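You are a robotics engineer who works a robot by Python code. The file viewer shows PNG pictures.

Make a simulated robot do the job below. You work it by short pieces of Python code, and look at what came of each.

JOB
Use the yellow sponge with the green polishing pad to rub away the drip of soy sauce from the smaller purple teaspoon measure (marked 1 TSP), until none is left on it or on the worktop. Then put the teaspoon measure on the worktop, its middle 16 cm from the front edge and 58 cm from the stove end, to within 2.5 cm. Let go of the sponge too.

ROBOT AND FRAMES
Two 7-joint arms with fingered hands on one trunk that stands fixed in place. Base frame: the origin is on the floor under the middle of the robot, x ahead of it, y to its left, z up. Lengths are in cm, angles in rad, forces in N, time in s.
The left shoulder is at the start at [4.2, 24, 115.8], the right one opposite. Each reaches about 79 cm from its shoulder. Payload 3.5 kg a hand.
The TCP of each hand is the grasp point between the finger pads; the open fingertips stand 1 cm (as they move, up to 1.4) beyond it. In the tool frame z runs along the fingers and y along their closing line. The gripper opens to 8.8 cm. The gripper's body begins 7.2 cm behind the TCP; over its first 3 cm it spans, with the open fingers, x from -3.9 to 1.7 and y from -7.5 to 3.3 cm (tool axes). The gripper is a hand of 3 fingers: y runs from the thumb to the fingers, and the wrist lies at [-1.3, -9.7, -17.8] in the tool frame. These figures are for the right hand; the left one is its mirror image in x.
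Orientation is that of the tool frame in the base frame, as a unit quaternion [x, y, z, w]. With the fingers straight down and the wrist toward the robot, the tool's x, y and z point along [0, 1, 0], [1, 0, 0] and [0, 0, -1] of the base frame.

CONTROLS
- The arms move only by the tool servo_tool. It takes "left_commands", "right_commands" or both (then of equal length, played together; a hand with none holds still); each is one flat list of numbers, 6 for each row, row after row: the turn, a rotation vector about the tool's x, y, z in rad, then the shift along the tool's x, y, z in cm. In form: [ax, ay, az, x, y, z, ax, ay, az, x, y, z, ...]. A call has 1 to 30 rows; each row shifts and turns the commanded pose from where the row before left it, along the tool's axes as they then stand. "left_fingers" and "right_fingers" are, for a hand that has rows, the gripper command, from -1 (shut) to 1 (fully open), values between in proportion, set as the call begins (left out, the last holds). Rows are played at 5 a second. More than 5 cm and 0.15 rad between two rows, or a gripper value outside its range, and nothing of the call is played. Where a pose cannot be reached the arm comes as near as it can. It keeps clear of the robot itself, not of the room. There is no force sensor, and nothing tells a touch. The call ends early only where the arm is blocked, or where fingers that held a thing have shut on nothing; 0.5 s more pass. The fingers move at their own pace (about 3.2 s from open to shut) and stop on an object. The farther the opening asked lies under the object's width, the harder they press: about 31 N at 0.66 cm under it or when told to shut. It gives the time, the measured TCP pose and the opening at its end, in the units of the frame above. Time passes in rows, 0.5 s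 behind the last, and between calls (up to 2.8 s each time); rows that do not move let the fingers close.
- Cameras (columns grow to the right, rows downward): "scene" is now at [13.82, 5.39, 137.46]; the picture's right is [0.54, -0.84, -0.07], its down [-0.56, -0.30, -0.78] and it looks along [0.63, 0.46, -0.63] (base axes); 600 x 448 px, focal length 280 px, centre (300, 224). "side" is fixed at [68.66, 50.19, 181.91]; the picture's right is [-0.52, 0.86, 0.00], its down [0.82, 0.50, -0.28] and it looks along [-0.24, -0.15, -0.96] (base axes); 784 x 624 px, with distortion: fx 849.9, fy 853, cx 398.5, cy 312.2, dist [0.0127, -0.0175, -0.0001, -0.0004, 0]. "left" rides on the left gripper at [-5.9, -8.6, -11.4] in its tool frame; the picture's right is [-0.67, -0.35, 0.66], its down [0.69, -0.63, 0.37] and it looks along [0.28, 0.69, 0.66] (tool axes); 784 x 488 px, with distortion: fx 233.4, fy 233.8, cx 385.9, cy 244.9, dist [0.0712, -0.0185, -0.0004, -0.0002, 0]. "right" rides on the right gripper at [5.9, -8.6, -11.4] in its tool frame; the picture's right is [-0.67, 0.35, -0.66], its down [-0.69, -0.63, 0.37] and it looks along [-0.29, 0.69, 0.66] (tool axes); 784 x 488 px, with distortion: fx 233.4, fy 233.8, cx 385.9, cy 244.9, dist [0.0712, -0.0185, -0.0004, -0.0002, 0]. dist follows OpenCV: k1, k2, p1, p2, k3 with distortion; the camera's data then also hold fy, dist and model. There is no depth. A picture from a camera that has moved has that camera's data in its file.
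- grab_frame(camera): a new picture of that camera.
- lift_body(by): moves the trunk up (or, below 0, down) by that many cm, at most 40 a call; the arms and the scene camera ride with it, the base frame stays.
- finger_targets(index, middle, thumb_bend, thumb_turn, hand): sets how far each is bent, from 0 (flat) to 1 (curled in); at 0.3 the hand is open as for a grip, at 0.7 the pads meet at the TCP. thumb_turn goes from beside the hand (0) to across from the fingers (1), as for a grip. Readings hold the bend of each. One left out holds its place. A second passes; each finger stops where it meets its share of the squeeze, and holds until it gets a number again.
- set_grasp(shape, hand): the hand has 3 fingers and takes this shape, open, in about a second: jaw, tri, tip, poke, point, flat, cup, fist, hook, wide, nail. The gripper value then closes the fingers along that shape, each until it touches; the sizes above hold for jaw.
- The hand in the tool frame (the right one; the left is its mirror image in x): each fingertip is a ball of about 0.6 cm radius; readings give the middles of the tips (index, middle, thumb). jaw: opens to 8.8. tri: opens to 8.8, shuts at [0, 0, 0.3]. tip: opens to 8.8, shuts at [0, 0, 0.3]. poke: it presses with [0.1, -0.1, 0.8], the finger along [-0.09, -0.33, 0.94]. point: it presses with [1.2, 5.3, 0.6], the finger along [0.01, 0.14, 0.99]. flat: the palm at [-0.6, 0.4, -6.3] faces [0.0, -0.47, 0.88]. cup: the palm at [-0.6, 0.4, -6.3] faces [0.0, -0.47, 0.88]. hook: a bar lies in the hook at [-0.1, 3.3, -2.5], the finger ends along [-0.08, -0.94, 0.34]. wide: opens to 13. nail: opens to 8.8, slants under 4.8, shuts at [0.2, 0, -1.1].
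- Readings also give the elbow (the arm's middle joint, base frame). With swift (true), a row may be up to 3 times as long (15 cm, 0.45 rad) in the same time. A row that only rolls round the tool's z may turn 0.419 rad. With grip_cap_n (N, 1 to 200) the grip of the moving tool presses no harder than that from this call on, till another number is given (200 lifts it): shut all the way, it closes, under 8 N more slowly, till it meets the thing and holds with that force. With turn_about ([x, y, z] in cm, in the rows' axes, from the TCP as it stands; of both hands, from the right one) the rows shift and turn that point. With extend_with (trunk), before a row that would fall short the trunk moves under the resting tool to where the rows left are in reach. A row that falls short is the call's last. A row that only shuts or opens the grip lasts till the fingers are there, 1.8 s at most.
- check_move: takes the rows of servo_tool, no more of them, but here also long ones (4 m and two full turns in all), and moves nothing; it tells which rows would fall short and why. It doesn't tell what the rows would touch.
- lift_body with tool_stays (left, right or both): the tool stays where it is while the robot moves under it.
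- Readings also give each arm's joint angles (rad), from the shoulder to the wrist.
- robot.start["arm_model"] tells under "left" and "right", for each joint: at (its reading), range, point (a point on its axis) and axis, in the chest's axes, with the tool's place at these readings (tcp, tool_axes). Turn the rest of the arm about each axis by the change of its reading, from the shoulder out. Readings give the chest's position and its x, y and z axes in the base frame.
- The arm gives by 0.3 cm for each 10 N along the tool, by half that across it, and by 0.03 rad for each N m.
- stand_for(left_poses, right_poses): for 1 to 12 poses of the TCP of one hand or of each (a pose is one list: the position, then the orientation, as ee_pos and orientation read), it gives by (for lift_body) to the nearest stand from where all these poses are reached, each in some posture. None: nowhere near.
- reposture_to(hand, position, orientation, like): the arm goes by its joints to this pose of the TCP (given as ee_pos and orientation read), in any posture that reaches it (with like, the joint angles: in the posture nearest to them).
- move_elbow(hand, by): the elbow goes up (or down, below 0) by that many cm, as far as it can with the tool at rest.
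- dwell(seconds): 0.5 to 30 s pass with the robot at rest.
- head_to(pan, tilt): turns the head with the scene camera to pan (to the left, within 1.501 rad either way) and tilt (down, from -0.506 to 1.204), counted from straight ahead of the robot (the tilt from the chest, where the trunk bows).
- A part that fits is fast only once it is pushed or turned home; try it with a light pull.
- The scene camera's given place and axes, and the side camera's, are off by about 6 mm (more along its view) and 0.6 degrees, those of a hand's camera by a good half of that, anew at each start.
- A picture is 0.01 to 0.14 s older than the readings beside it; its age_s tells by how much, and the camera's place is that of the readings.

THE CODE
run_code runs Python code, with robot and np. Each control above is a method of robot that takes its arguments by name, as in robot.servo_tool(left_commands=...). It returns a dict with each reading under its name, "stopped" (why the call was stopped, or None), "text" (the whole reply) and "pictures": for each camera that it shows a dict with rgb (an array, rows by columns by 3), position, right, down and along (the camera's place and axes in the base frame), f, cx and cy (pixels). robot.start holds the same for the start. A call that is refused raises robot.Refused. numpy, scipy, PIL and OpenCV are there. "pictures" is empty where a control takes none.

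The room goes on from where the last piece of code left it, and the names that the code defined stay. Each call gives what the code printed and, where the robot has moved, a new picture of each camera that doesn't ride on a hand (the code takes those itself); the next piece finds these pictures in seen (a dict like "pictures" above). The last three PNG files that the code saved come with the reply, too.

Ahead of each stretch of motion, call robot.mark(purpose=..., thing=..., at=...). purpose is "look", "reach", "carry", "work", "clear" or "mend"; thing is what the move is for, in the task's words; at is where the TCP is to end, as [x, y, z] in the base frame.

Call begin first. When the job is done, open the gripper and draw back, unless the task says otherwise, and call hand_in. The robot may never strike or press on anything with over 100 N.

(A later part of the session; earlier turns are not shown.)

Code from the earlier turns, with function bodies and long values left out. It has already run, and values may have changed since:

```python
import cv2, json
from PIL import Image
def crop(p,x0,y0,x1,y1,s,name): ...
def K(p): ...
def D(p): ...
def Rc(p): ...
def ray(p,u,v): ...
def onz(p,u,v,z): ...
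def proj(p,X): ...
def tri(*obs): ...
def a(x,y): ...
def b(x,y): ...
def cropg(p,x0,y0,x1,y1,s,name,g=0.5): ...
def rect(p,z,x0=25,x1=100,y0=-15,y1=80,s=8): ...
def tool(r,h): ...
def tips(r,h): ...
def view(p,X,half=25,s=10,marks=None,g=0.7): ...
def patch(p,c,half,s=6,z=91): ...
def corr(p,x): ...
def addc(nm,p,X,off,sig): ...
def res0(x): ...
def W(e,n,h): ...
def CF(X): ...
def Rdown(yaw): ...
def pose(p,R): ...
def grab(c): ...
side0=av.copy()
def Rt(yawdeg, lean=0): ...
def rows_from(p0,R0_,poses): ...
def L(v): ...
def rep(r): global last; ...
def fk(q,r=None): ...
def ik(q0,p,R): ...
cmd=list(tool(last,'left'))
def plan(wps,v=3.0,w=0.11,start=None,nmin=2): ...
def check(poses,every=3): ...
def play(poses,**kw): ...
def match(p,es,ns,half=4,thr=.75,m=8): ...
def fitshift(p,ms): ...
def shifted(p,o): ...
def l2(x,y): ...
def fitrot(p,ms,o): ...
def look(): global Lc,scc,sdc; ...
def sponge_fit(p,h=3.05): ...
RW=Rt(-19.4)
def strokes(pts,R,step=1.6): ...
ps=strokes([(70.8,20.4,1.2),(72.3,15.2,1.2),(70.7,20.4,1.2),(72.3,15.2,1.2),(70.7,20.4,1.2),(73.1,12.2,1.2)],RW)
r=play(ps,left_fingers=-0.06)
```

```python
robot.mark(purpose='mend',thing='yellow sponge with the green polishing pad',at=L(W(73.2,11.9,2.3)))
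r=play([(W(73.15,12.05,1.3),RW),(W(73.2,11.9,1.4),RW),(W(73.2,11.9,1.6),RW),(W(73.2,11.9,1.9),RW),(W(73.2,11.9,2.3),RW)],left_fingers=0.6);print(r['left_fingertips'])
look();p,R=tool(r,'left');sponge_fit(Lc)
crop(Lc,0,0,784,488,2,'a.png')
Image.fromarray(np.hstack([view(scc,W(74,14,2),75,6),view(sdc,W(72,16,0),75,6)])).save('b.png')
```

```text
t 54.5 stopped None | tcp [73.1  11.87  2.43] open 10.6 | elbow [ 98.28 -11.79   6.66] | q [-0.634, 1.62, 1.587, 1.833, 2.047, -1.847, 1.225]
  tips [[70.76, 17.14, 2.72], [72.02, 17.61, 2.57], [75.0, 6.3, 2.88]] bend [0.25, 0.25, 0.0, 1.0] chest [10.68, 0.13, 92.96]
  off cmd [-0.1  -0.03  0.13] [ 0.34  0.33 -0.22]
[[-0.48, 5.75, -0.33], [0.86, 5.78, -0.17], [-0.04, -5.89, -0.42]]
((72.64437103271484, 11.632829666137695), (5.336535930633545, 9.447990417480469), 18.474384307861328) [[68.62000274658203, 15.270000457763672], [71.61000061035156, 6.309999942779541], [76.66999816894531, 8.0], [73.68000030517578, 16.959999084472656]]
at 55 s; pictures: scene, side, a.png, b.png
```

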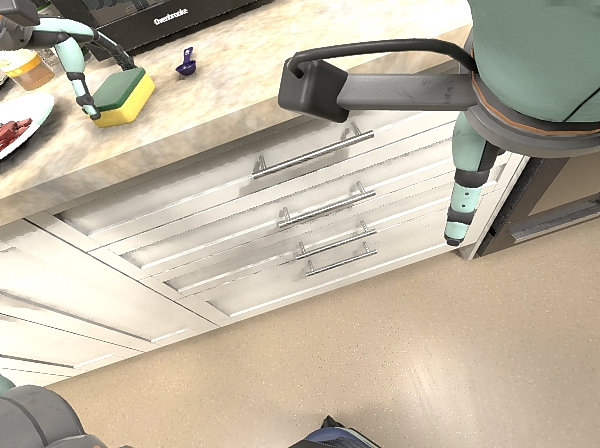

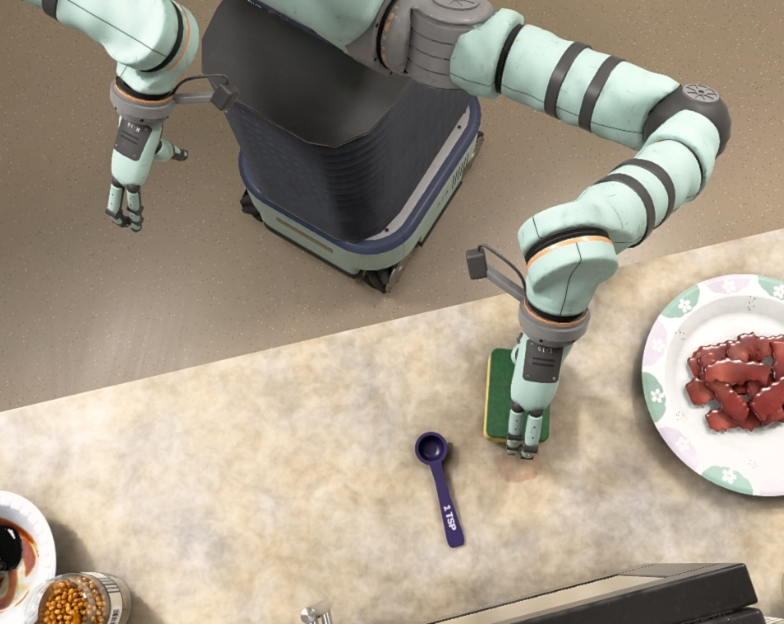

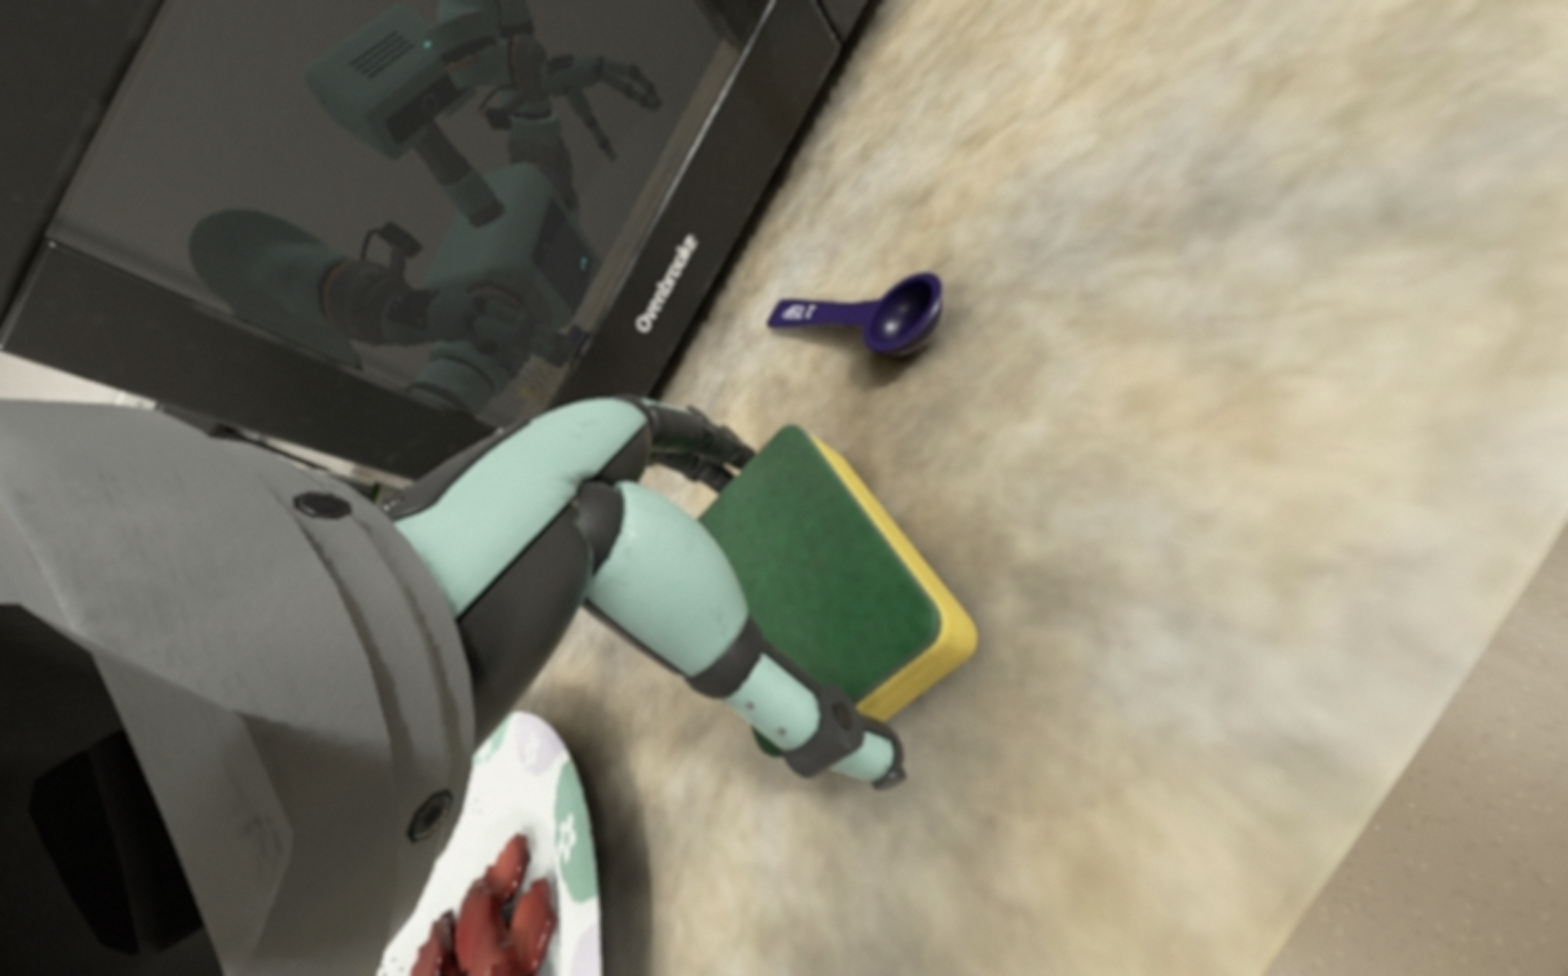

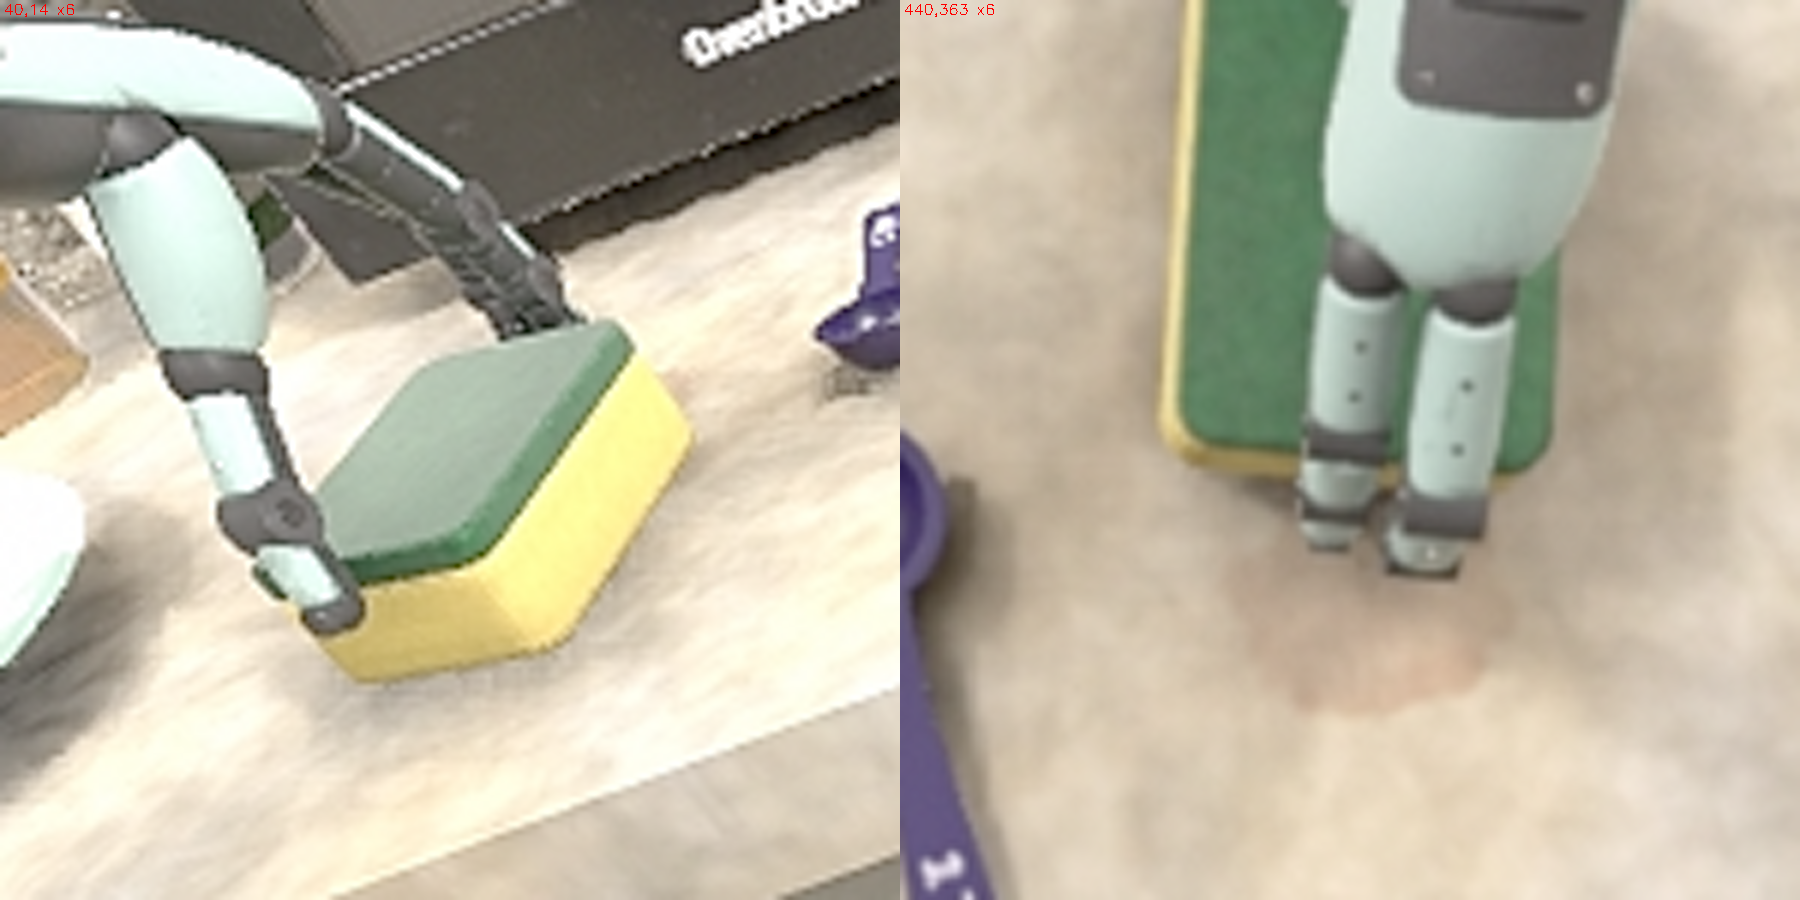

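```python
r=play([(W(73.2,11.9,2.15),RW)]*2,left_fingers=0.12);print(r['left_fingertips'])
look();im0=view(scc,W(74,14,2),75,6)
if r['left_opening']>6:
    robot.mark(purpose='work',thing='drip of soy sauce',at=L(W(73.1,11.8,1.6)))
    ps=strokes([(70.8,20.4,1.6),(72.3,15.2,1.6),(70.7,20.4,1.6),(72.3,15.2,1.6),(70.7,20.4,1.6),(73.2,11.6,1.6)],RW);print(len(ps))
    r=play(ps);print(r['left_fingertips'])
look();p,R=tool(r,'left')
crop(Lc,0,0,784,488,2,'a.png')
Image.fromarray(np.hstack([view(scc,W(74,14,2),75,6),view(sdc,W(72,18,0),75,6)])).save('b.png')
def tint(p,x0=440,y0=340,x1=640,y1=540,s=4):
    im=cv2.GaussianBlur(np.asarray(p['rgb'],float),(0,0),0.8)[y0:y1,x0:x1]
    lg=np.log(im+1);t=(lg[...,0]-lg[...,1])-0.45*(lg[...,1]-lg[...,2])
    return cv2.resize((((t-np.median(t))/0.06+0.5).clip(0,1)*255).astype(np.uint8),None,fx=s,fy=s,interpolation=cv2.INTER_NEAREST)
Image.fromarray(tint(sdc)).save('c.png')
```

```text
t 55.4 stopped None | tcp [73.16 11.86  2.34] open 8.43 | elbow [ 98.3  -11.93   7.25] | q [-0.634, 1.62, 1.583, 1.831, 2.046, -1.843, 1.222]
  tips [[71.23, 15.96, 2.02], [72.51, 16.34, 2.01], [74.8, 7.15, 2.31]] bend [0.34, 0.35, 0.35, 0.97] chest [10.68, 0.12, 92.97]
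  off cmd [-0.04 -0.04  0.19] [ 0.4   0.42 -0.07]
[[-0.47, 4.51, 0.28], [0.87, 4.45, 0.31], [-0.01, -4.98, 0.06]]
28
t 61.4 stopped None | tcp [73.13 11.45  1.79] open 6.39 | elbow [ 98.61 -12.17   6.91] | q [-0.665, 1.606, 1.602, 1.854, 2.035, -1.815, 1.22]
  tips [[71.43, 15.09, 1.53], [72.73, 15.45, 1.49], [74.48, 7.65, 1.61]] bend [0.39, 0.39, 0.42, 0.99] chest [10.79, 0.27, 92.98]
  off cmd [-0.07 -0.15  0.19] [ 0.06  0.1  -0.07]
[[-0.4, 4.0, 0.26], [0.95, 3.91, 0.3], [0.01, -4.03, 0.18]]
at 61 s; pictures: scene, side, a.png, b.png, c.png
```

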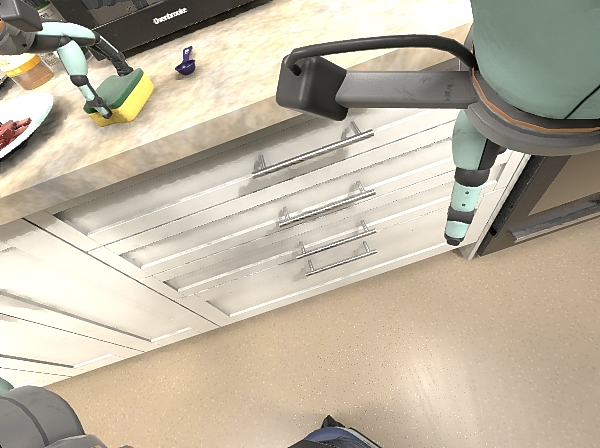

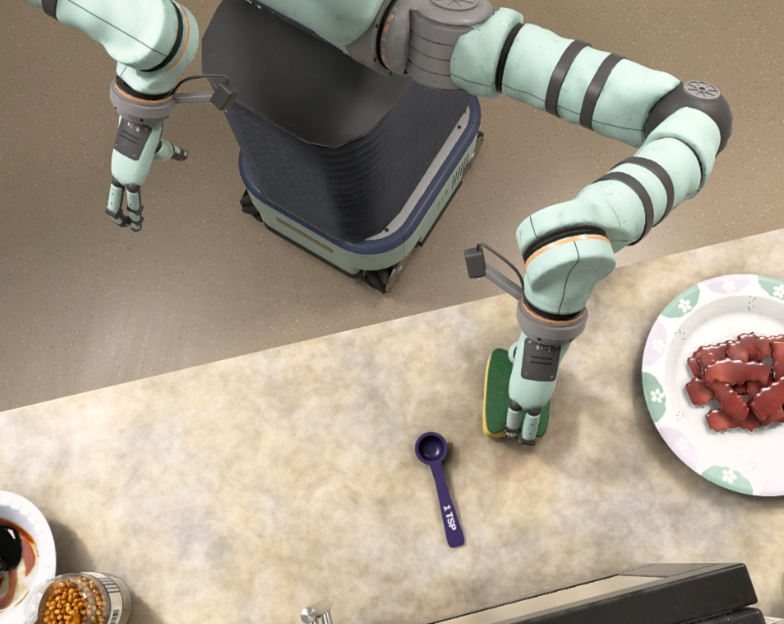

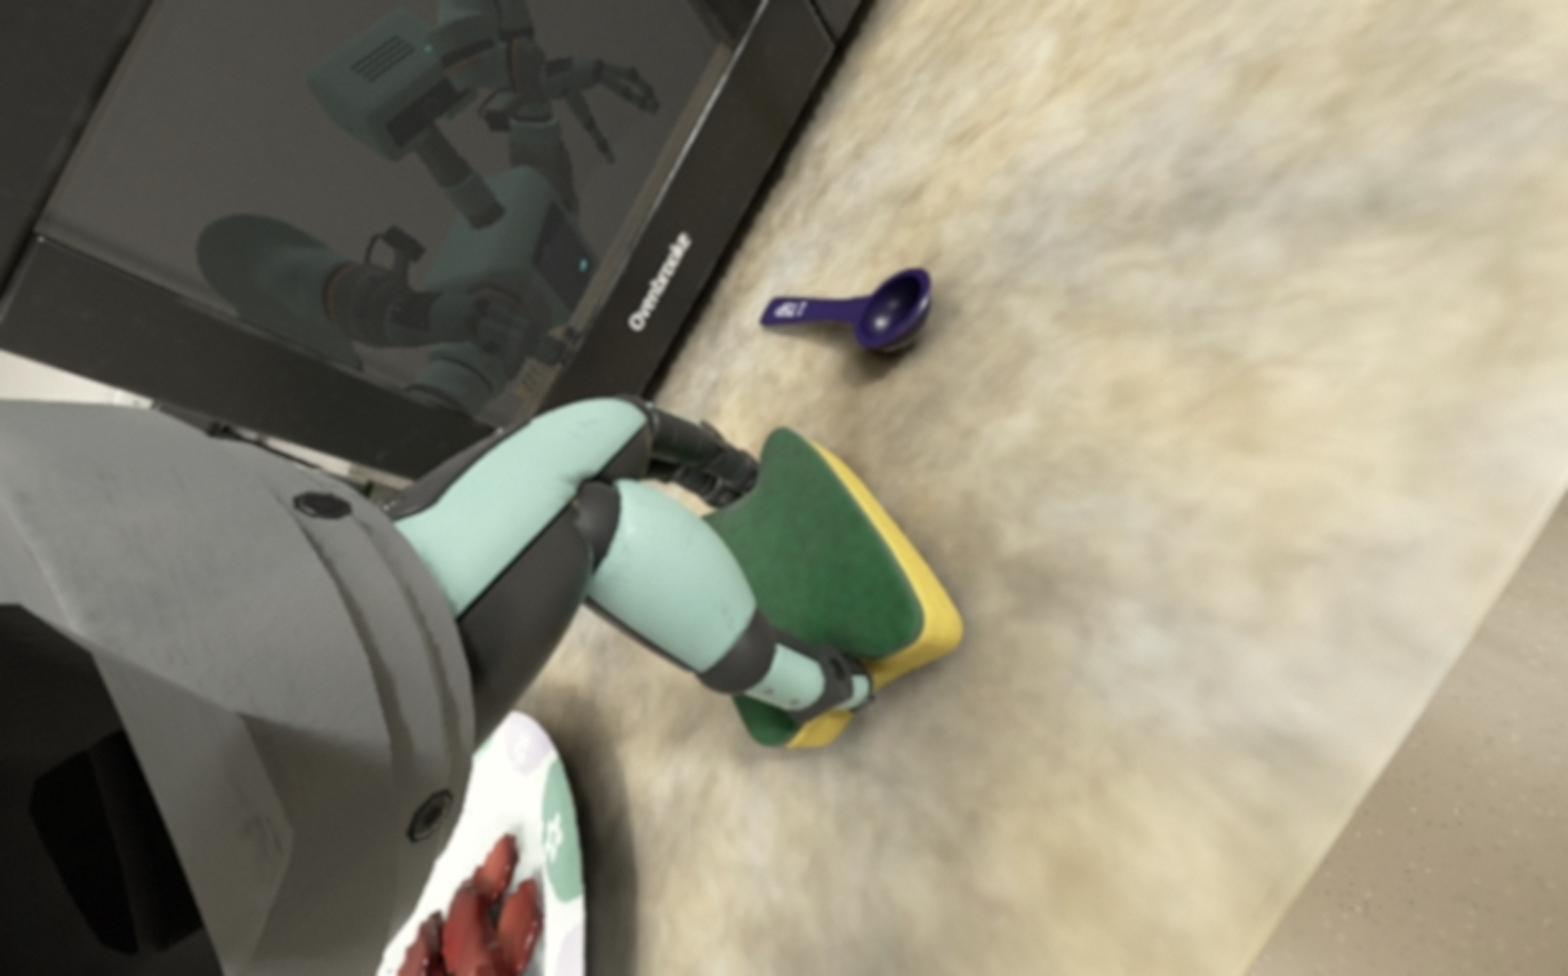

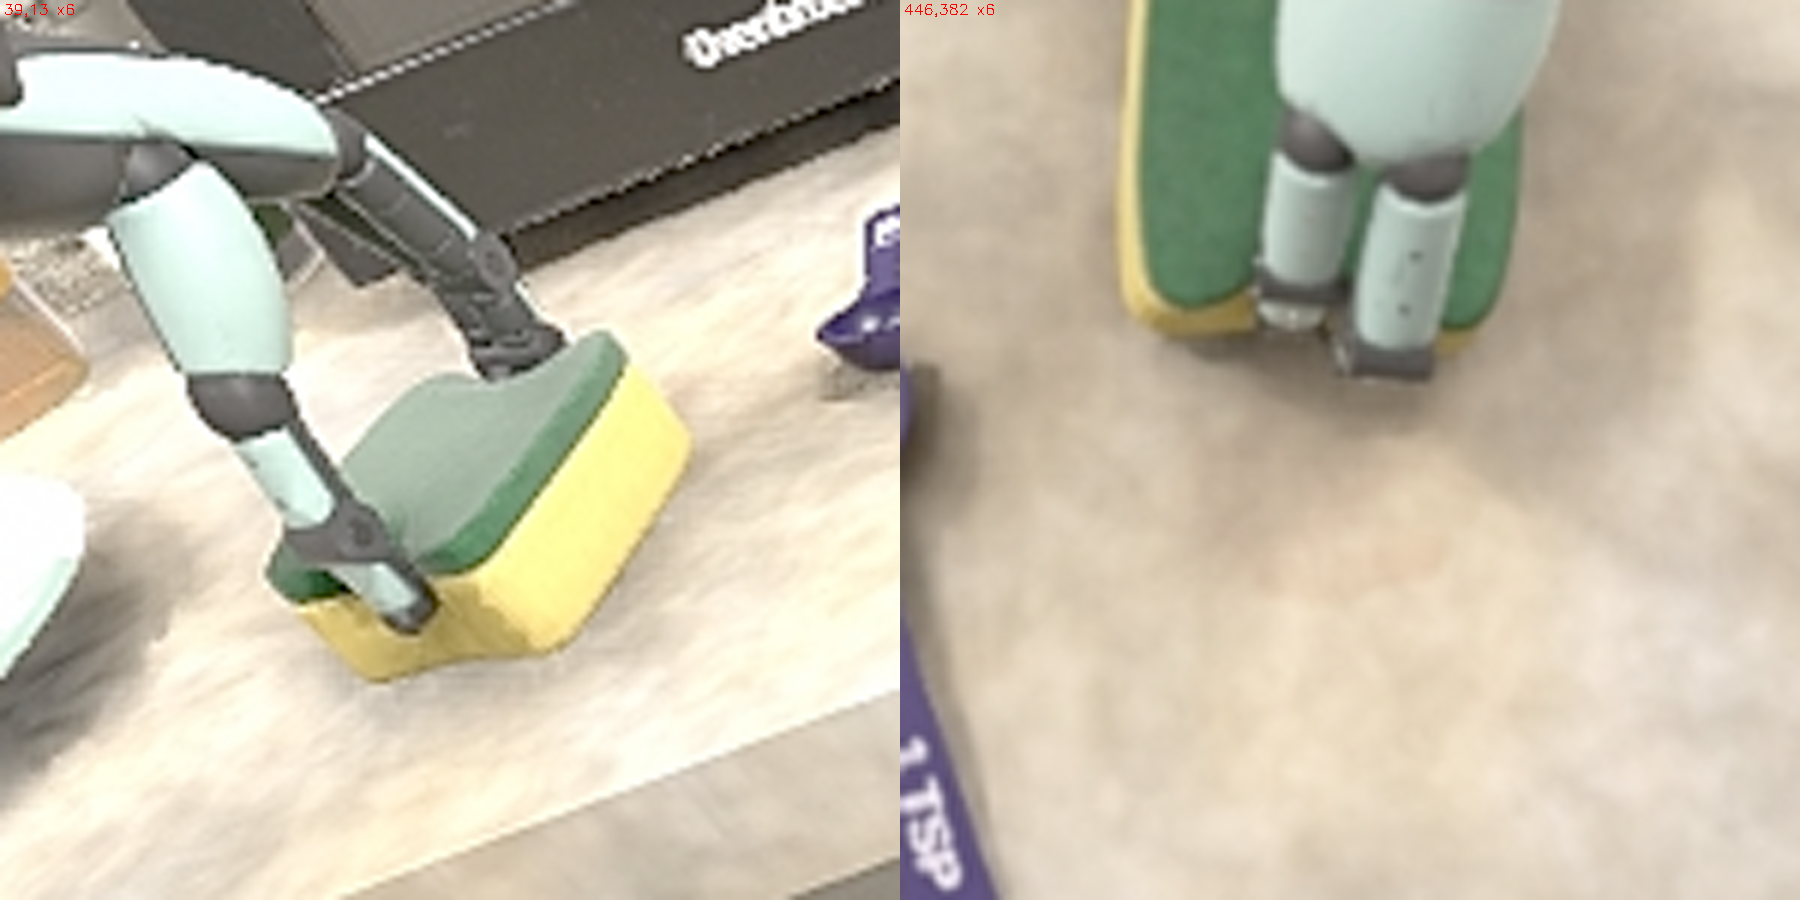

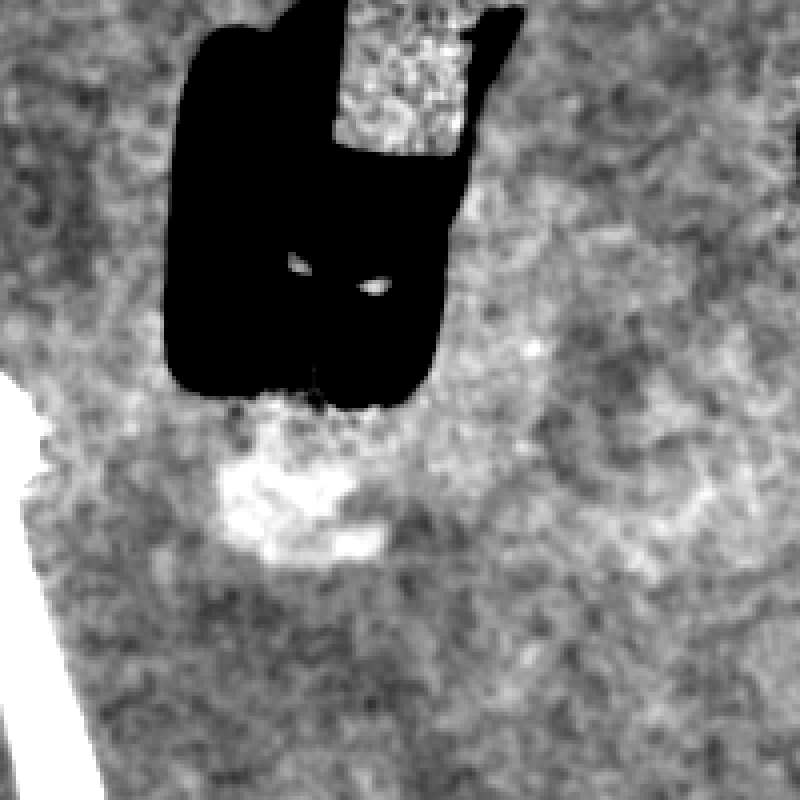

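```python
robot.mark(purpose='work',thing='drip of soy sauce',at=L(W(74,11.6,1.5)))
ps=strokes([(70.2,21.2,1.5),(71.7,16.4,1.5),(70.2,21.0,1.5),(71.7,16.5,1.5),(70.3,21.0,1.5),(71.7,16.5,1.5),(70.4,21.0,1.5),(73.6,11.4,1.5)],RW,step=1.75);print(len(ps))
r=play(ps);print(r['left_fingertips'])
look();p,R=tool(r,'left')
Image.fromarray(np.hstack([view(scc,W(74,14,2),75,6),view(sdc,W(72,18,0),75,6,g=1.2)])).save('b.png')
def avg(c,n=4): return {'rgb':np.mean([grab(c)['rgb'] for i in range(n)],0)}
Image.fromarray(np.hstack([tint(avg('side')),tint({'rgb':side0})])).save('c.png')
```

```text
30
t 67.8 stopped None | tcp [73.4  11.4   1.77] open 6.37 | elbow [ 98.71 -12.18   6.54] | q [-0.63, 1.592, 1.578, 1.868, 2.035, -1.829, 1.225]
  tips [[71.7, 15.05, 1.51], [73.0, 15.41, 1.47], [74.74, 7.6, 1.59]] bend [0.39, 0.39, 0.42, 0.99] chest [10.8, 0.25, 92.95]
  off cmd [-0.2   0.    0.27] [ 0.06  0.1  -0.07]
[[-0.4, 4.0, 0.26], [0.95, 3.91, 0.3], [0.01, -4.03, 0.18]]
at 68 s; pictures: scene, side, b.png, c.png
```

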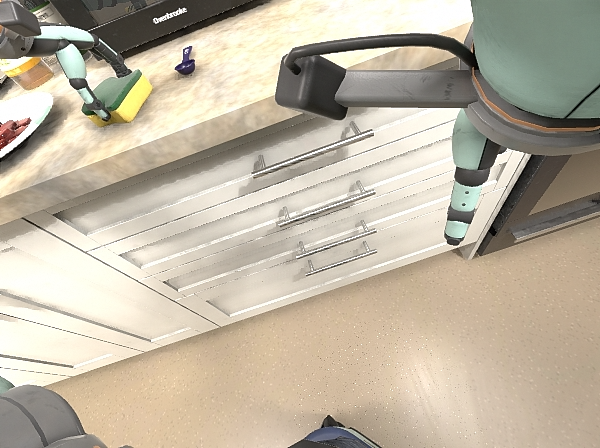

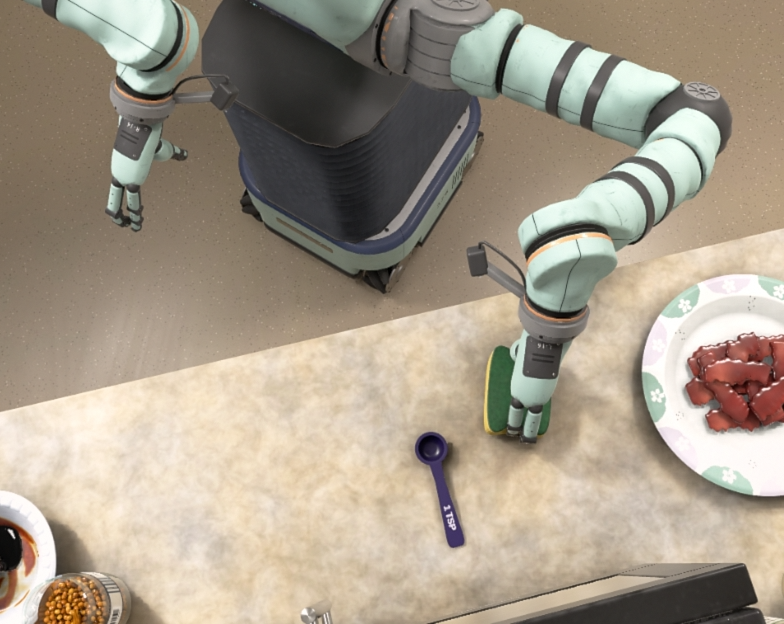

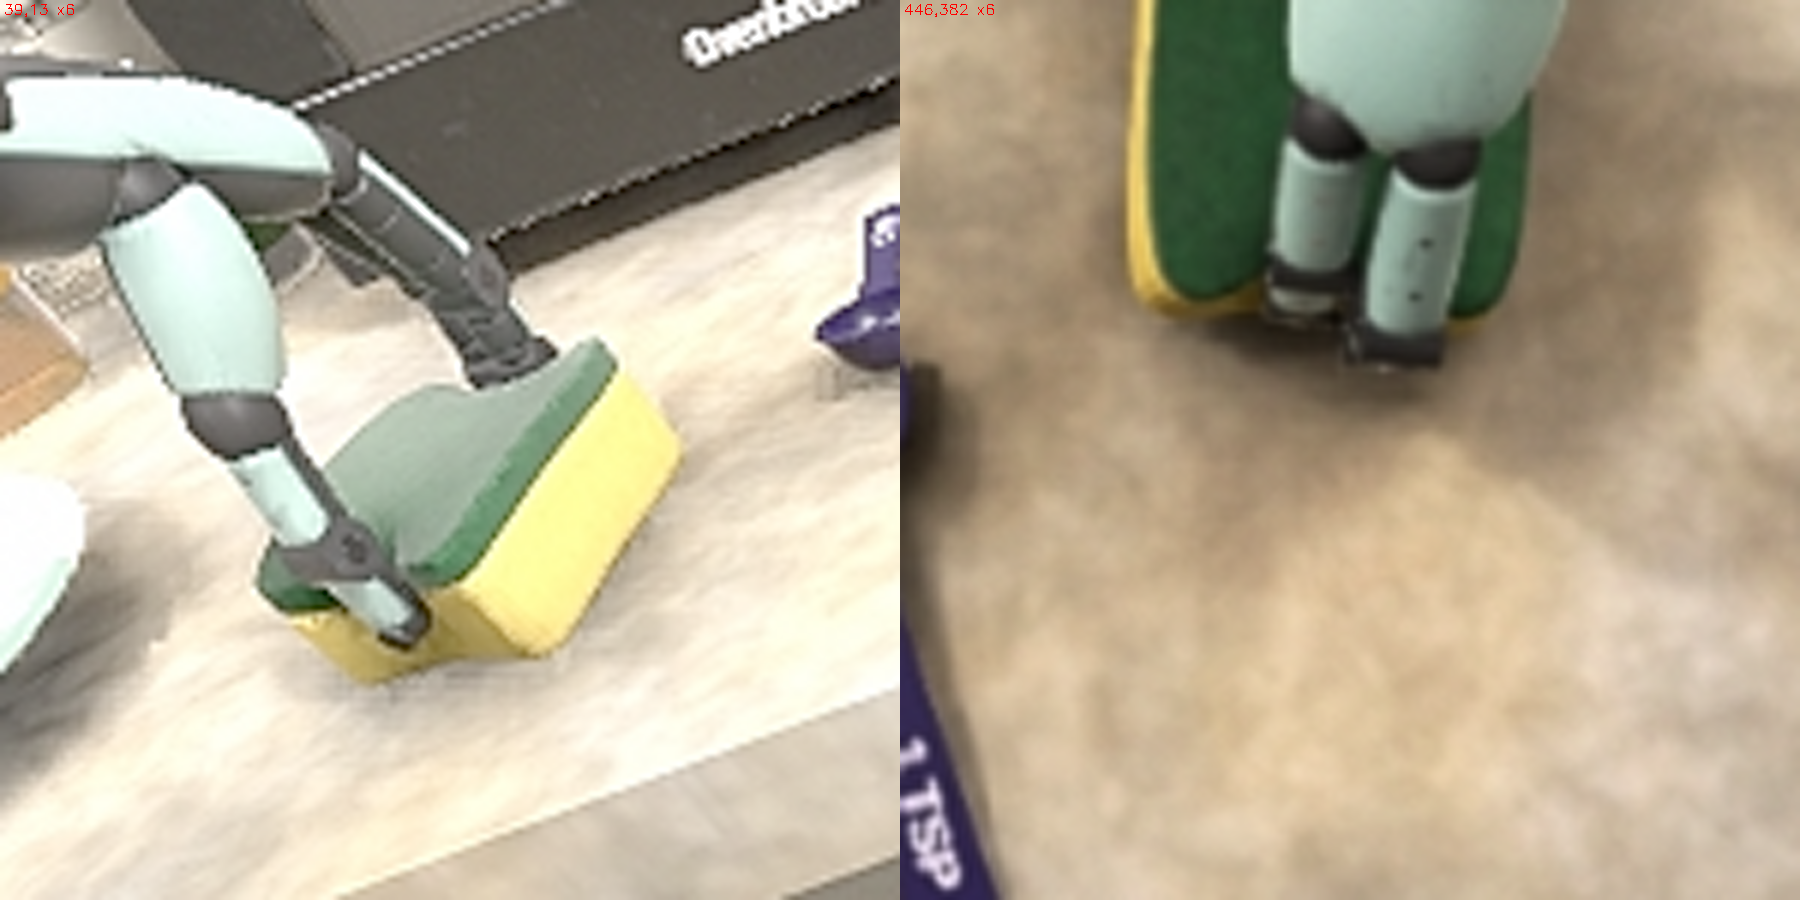

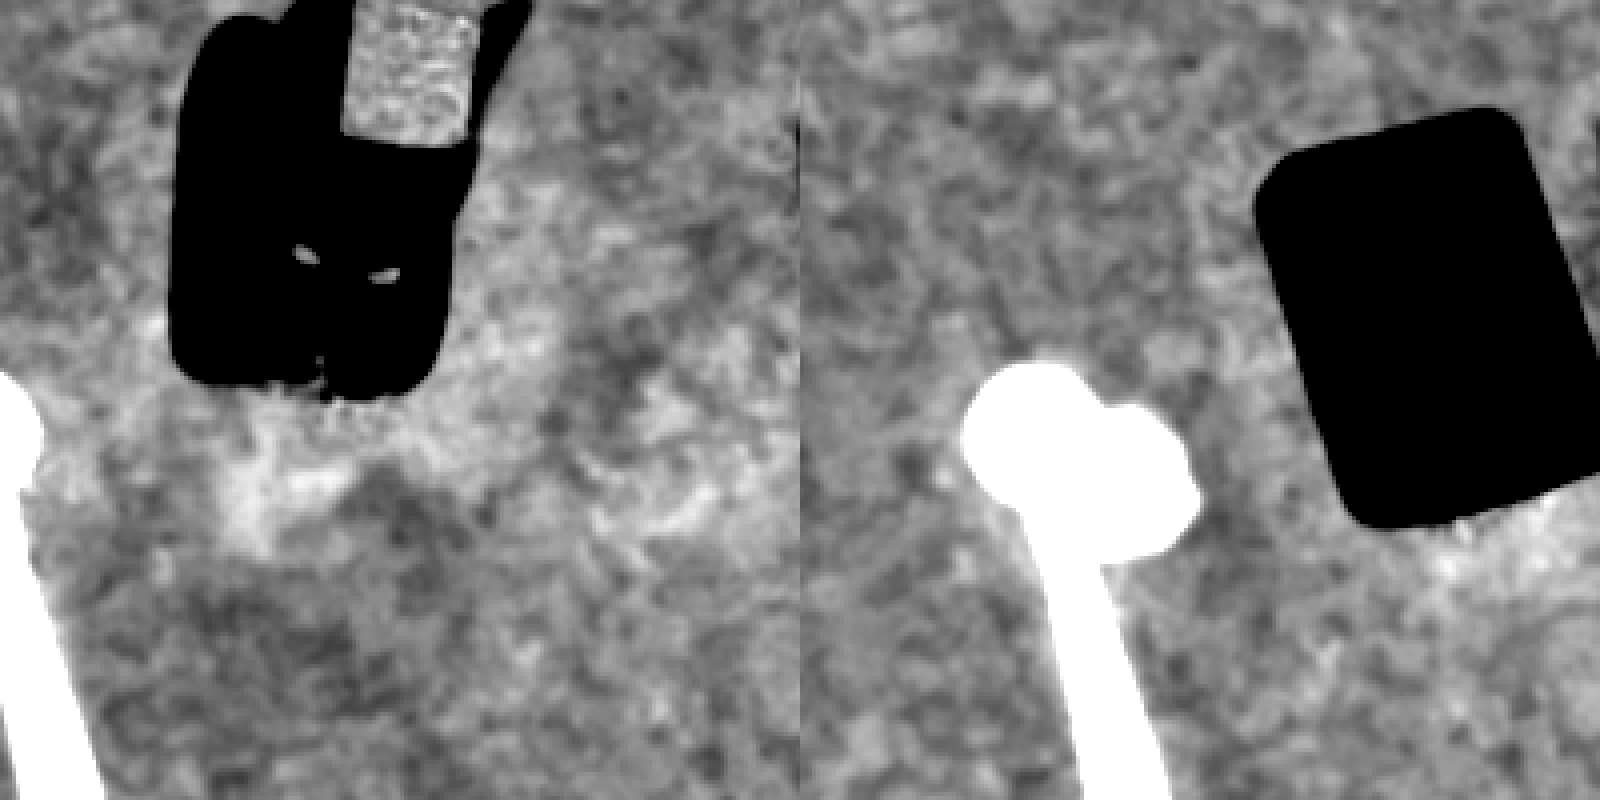

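```python
prev=avg('side')
robot.mark(purpose='work',thing='drip of soy sauce',at=L(W(72.5,11.6,1.4)))
ps=strokes([(70.0,20.6,1.4),(69.6,15.4,1.4),(69.3,20.4,1.4),(69.8,15.4,1.4),(69.9,20.4,1.4),(70.5,15.4,1.4),(70.8,20.4,1.4),(72.5,11.6,1.4)],RW,step=1.8);print(len(ps))
ps=[(p,Rt(-19.4+17.4*min(1,(i+1)/6))) for i,(p,_) in enumerate(ps)]
r=play(ps);print(r['left_fingertips'])
look();p,R=tool(r,'left')
Image.fromarray(np.hstack([view(scc,W(74,14,2),75,6),view(sdc,W(72,18,0),75,6,g=1.2)])).save('b.png')
cur=avg('side');Image.fromarray(np.hstack([tint(cur),tint(prev)])).save('c.png')
```

```text
29
t 74.0 stopped None | tcp [72.33 11.79  1.82] open 6.37 | elbow [ 97.05 -11.31   7.97] | q [-0.665, 1.681, 1.593, 1.878, 2.009, -2.011, 1.658]
  tips [[71.77, 15.77, 1.56], [73.12, 15.73, 1.52], [72.5, 7.76, 1.64]] bend [0.39, 0.39, 0.42, 0.99] chest [10.72, 0.13, 93.04]
  off cmd [-0.17  0.19  0.42] [0.05 0.11 0.3 ]
[[-0.4, 4.0, 0.26], [0.95, 3.91, 0.3], [0.01, -4.03, 0.18]]
at 74 s; pictures: scene, side, b.png, c.png
```

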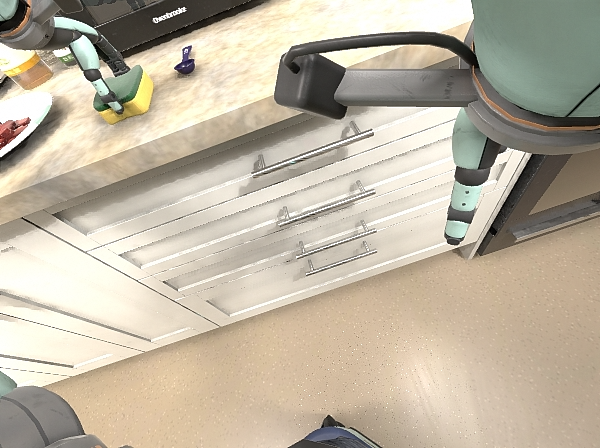

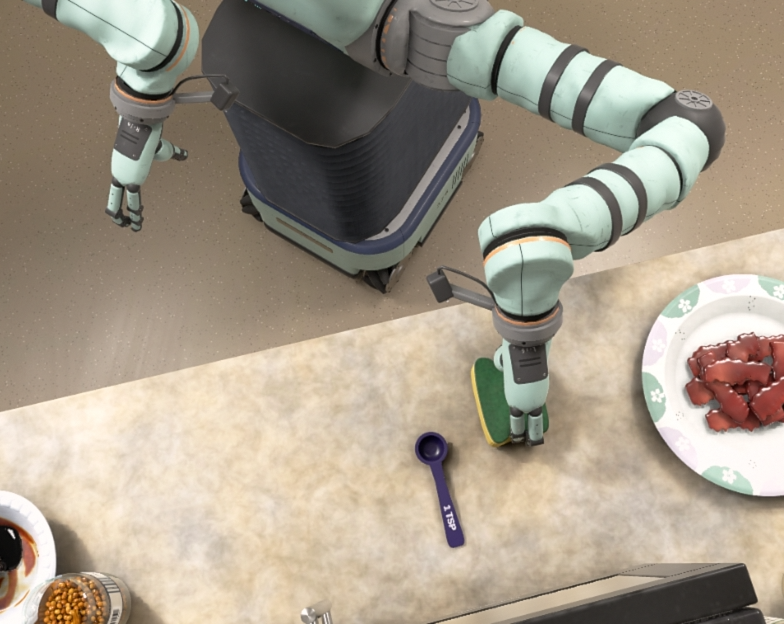

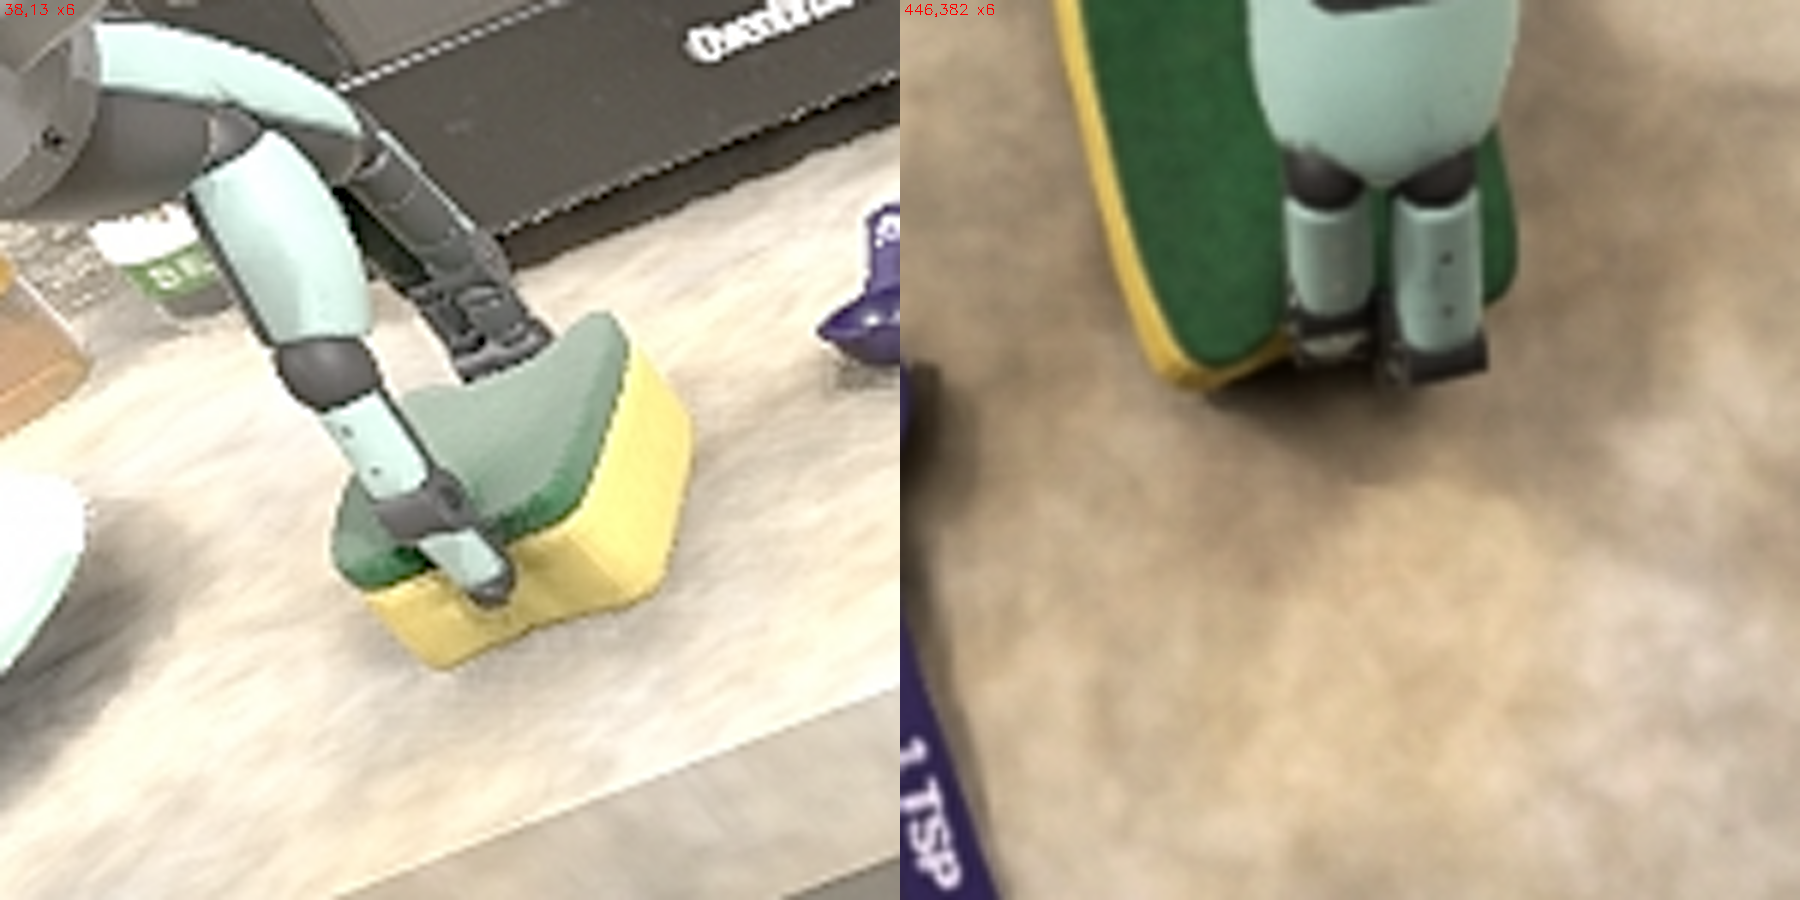

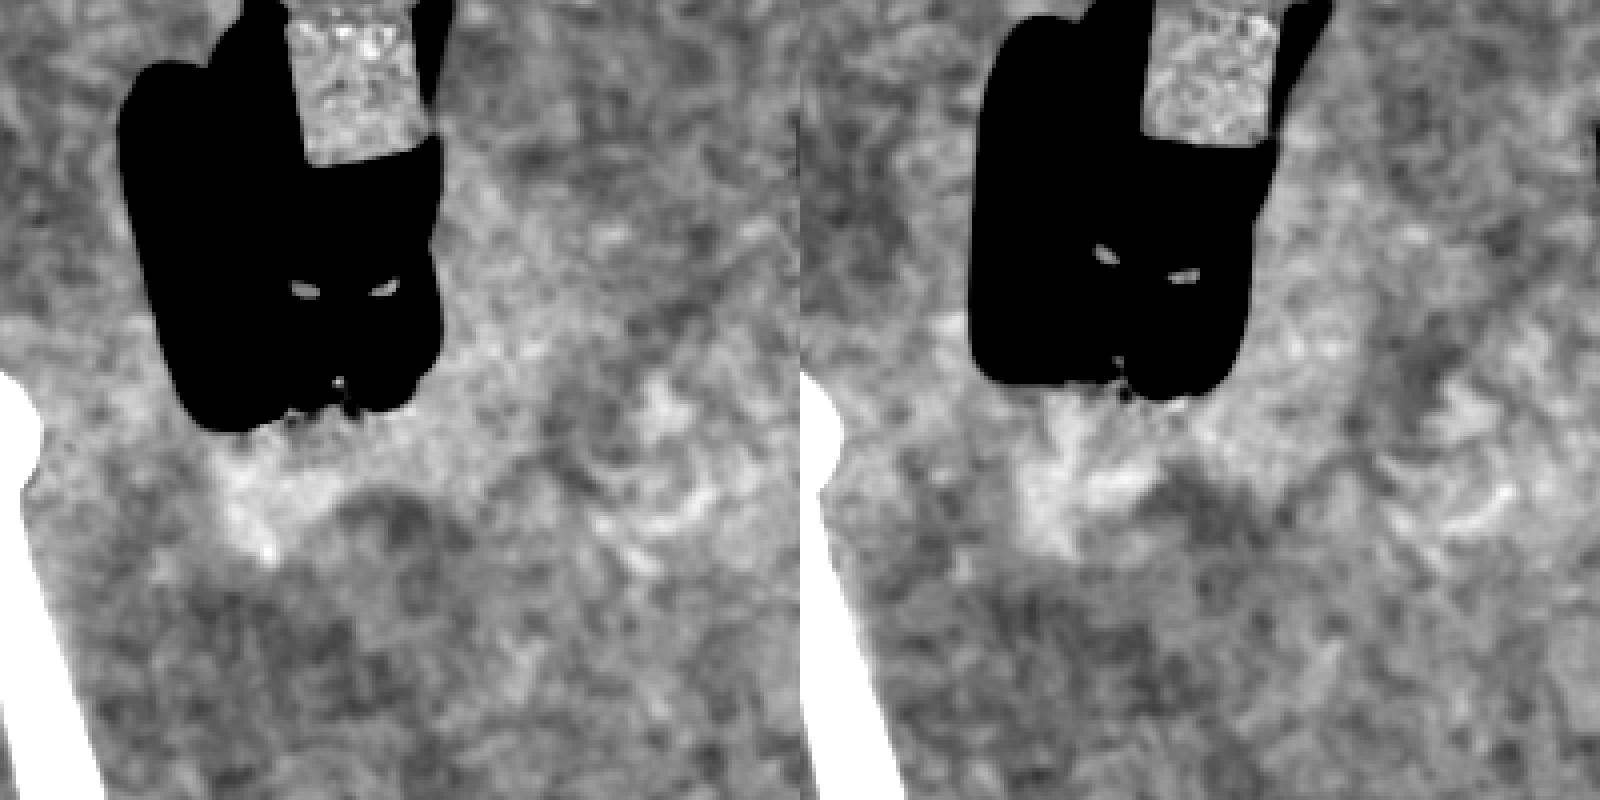

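```python
prev2=cur
robot.mark(purpose='carry',thing='yellow sponge with the green polishing pad',at=L(W(80,16.1,2.1)))
ps=plan([(W(73,11.9,3.2),Rt(-2),1.2),(W(80,16.1,3.3),Rt(0),2.2)])
r=play(ps)
look();p,R=tool(r,'left')
crop(Lc,0,0,784,488,2,'a.png')
Image.fromarray(np.hstack([view(scc,W(74,14,2),75,6,g=1.5),view(sdc,W(72,18,0),75,6,g=1.5)])).save('b.png')
cur=avg('side');curL=avg('left');Image.fromarray(np.hstack([tint(cur),tint(curL,400,90,600,290)])).save('c.png')
```

```text
t 76.0 stopped None | tcp [79.93 16.39  3.52] open 6.32 | elbow [ 98.25 -11.64   6.84] | q [-0.6, 1.625, 1.576, 1.642, 1.962, -2.002, 1.382]
  tips [[79.46, 20.31, 3.24], [80.78, 20.3, 3.24], [79.95, 12.36, 3.34]] bend [0.4, 0.4, 0.42, 0.99] chest [10.74, 0.17, 93.04]
  off cmd [-0.07  0.29  0.22] [0.03 0.36 0.09]
at 76 s; pictures: scene, side, a.png, b.png, c.png
```

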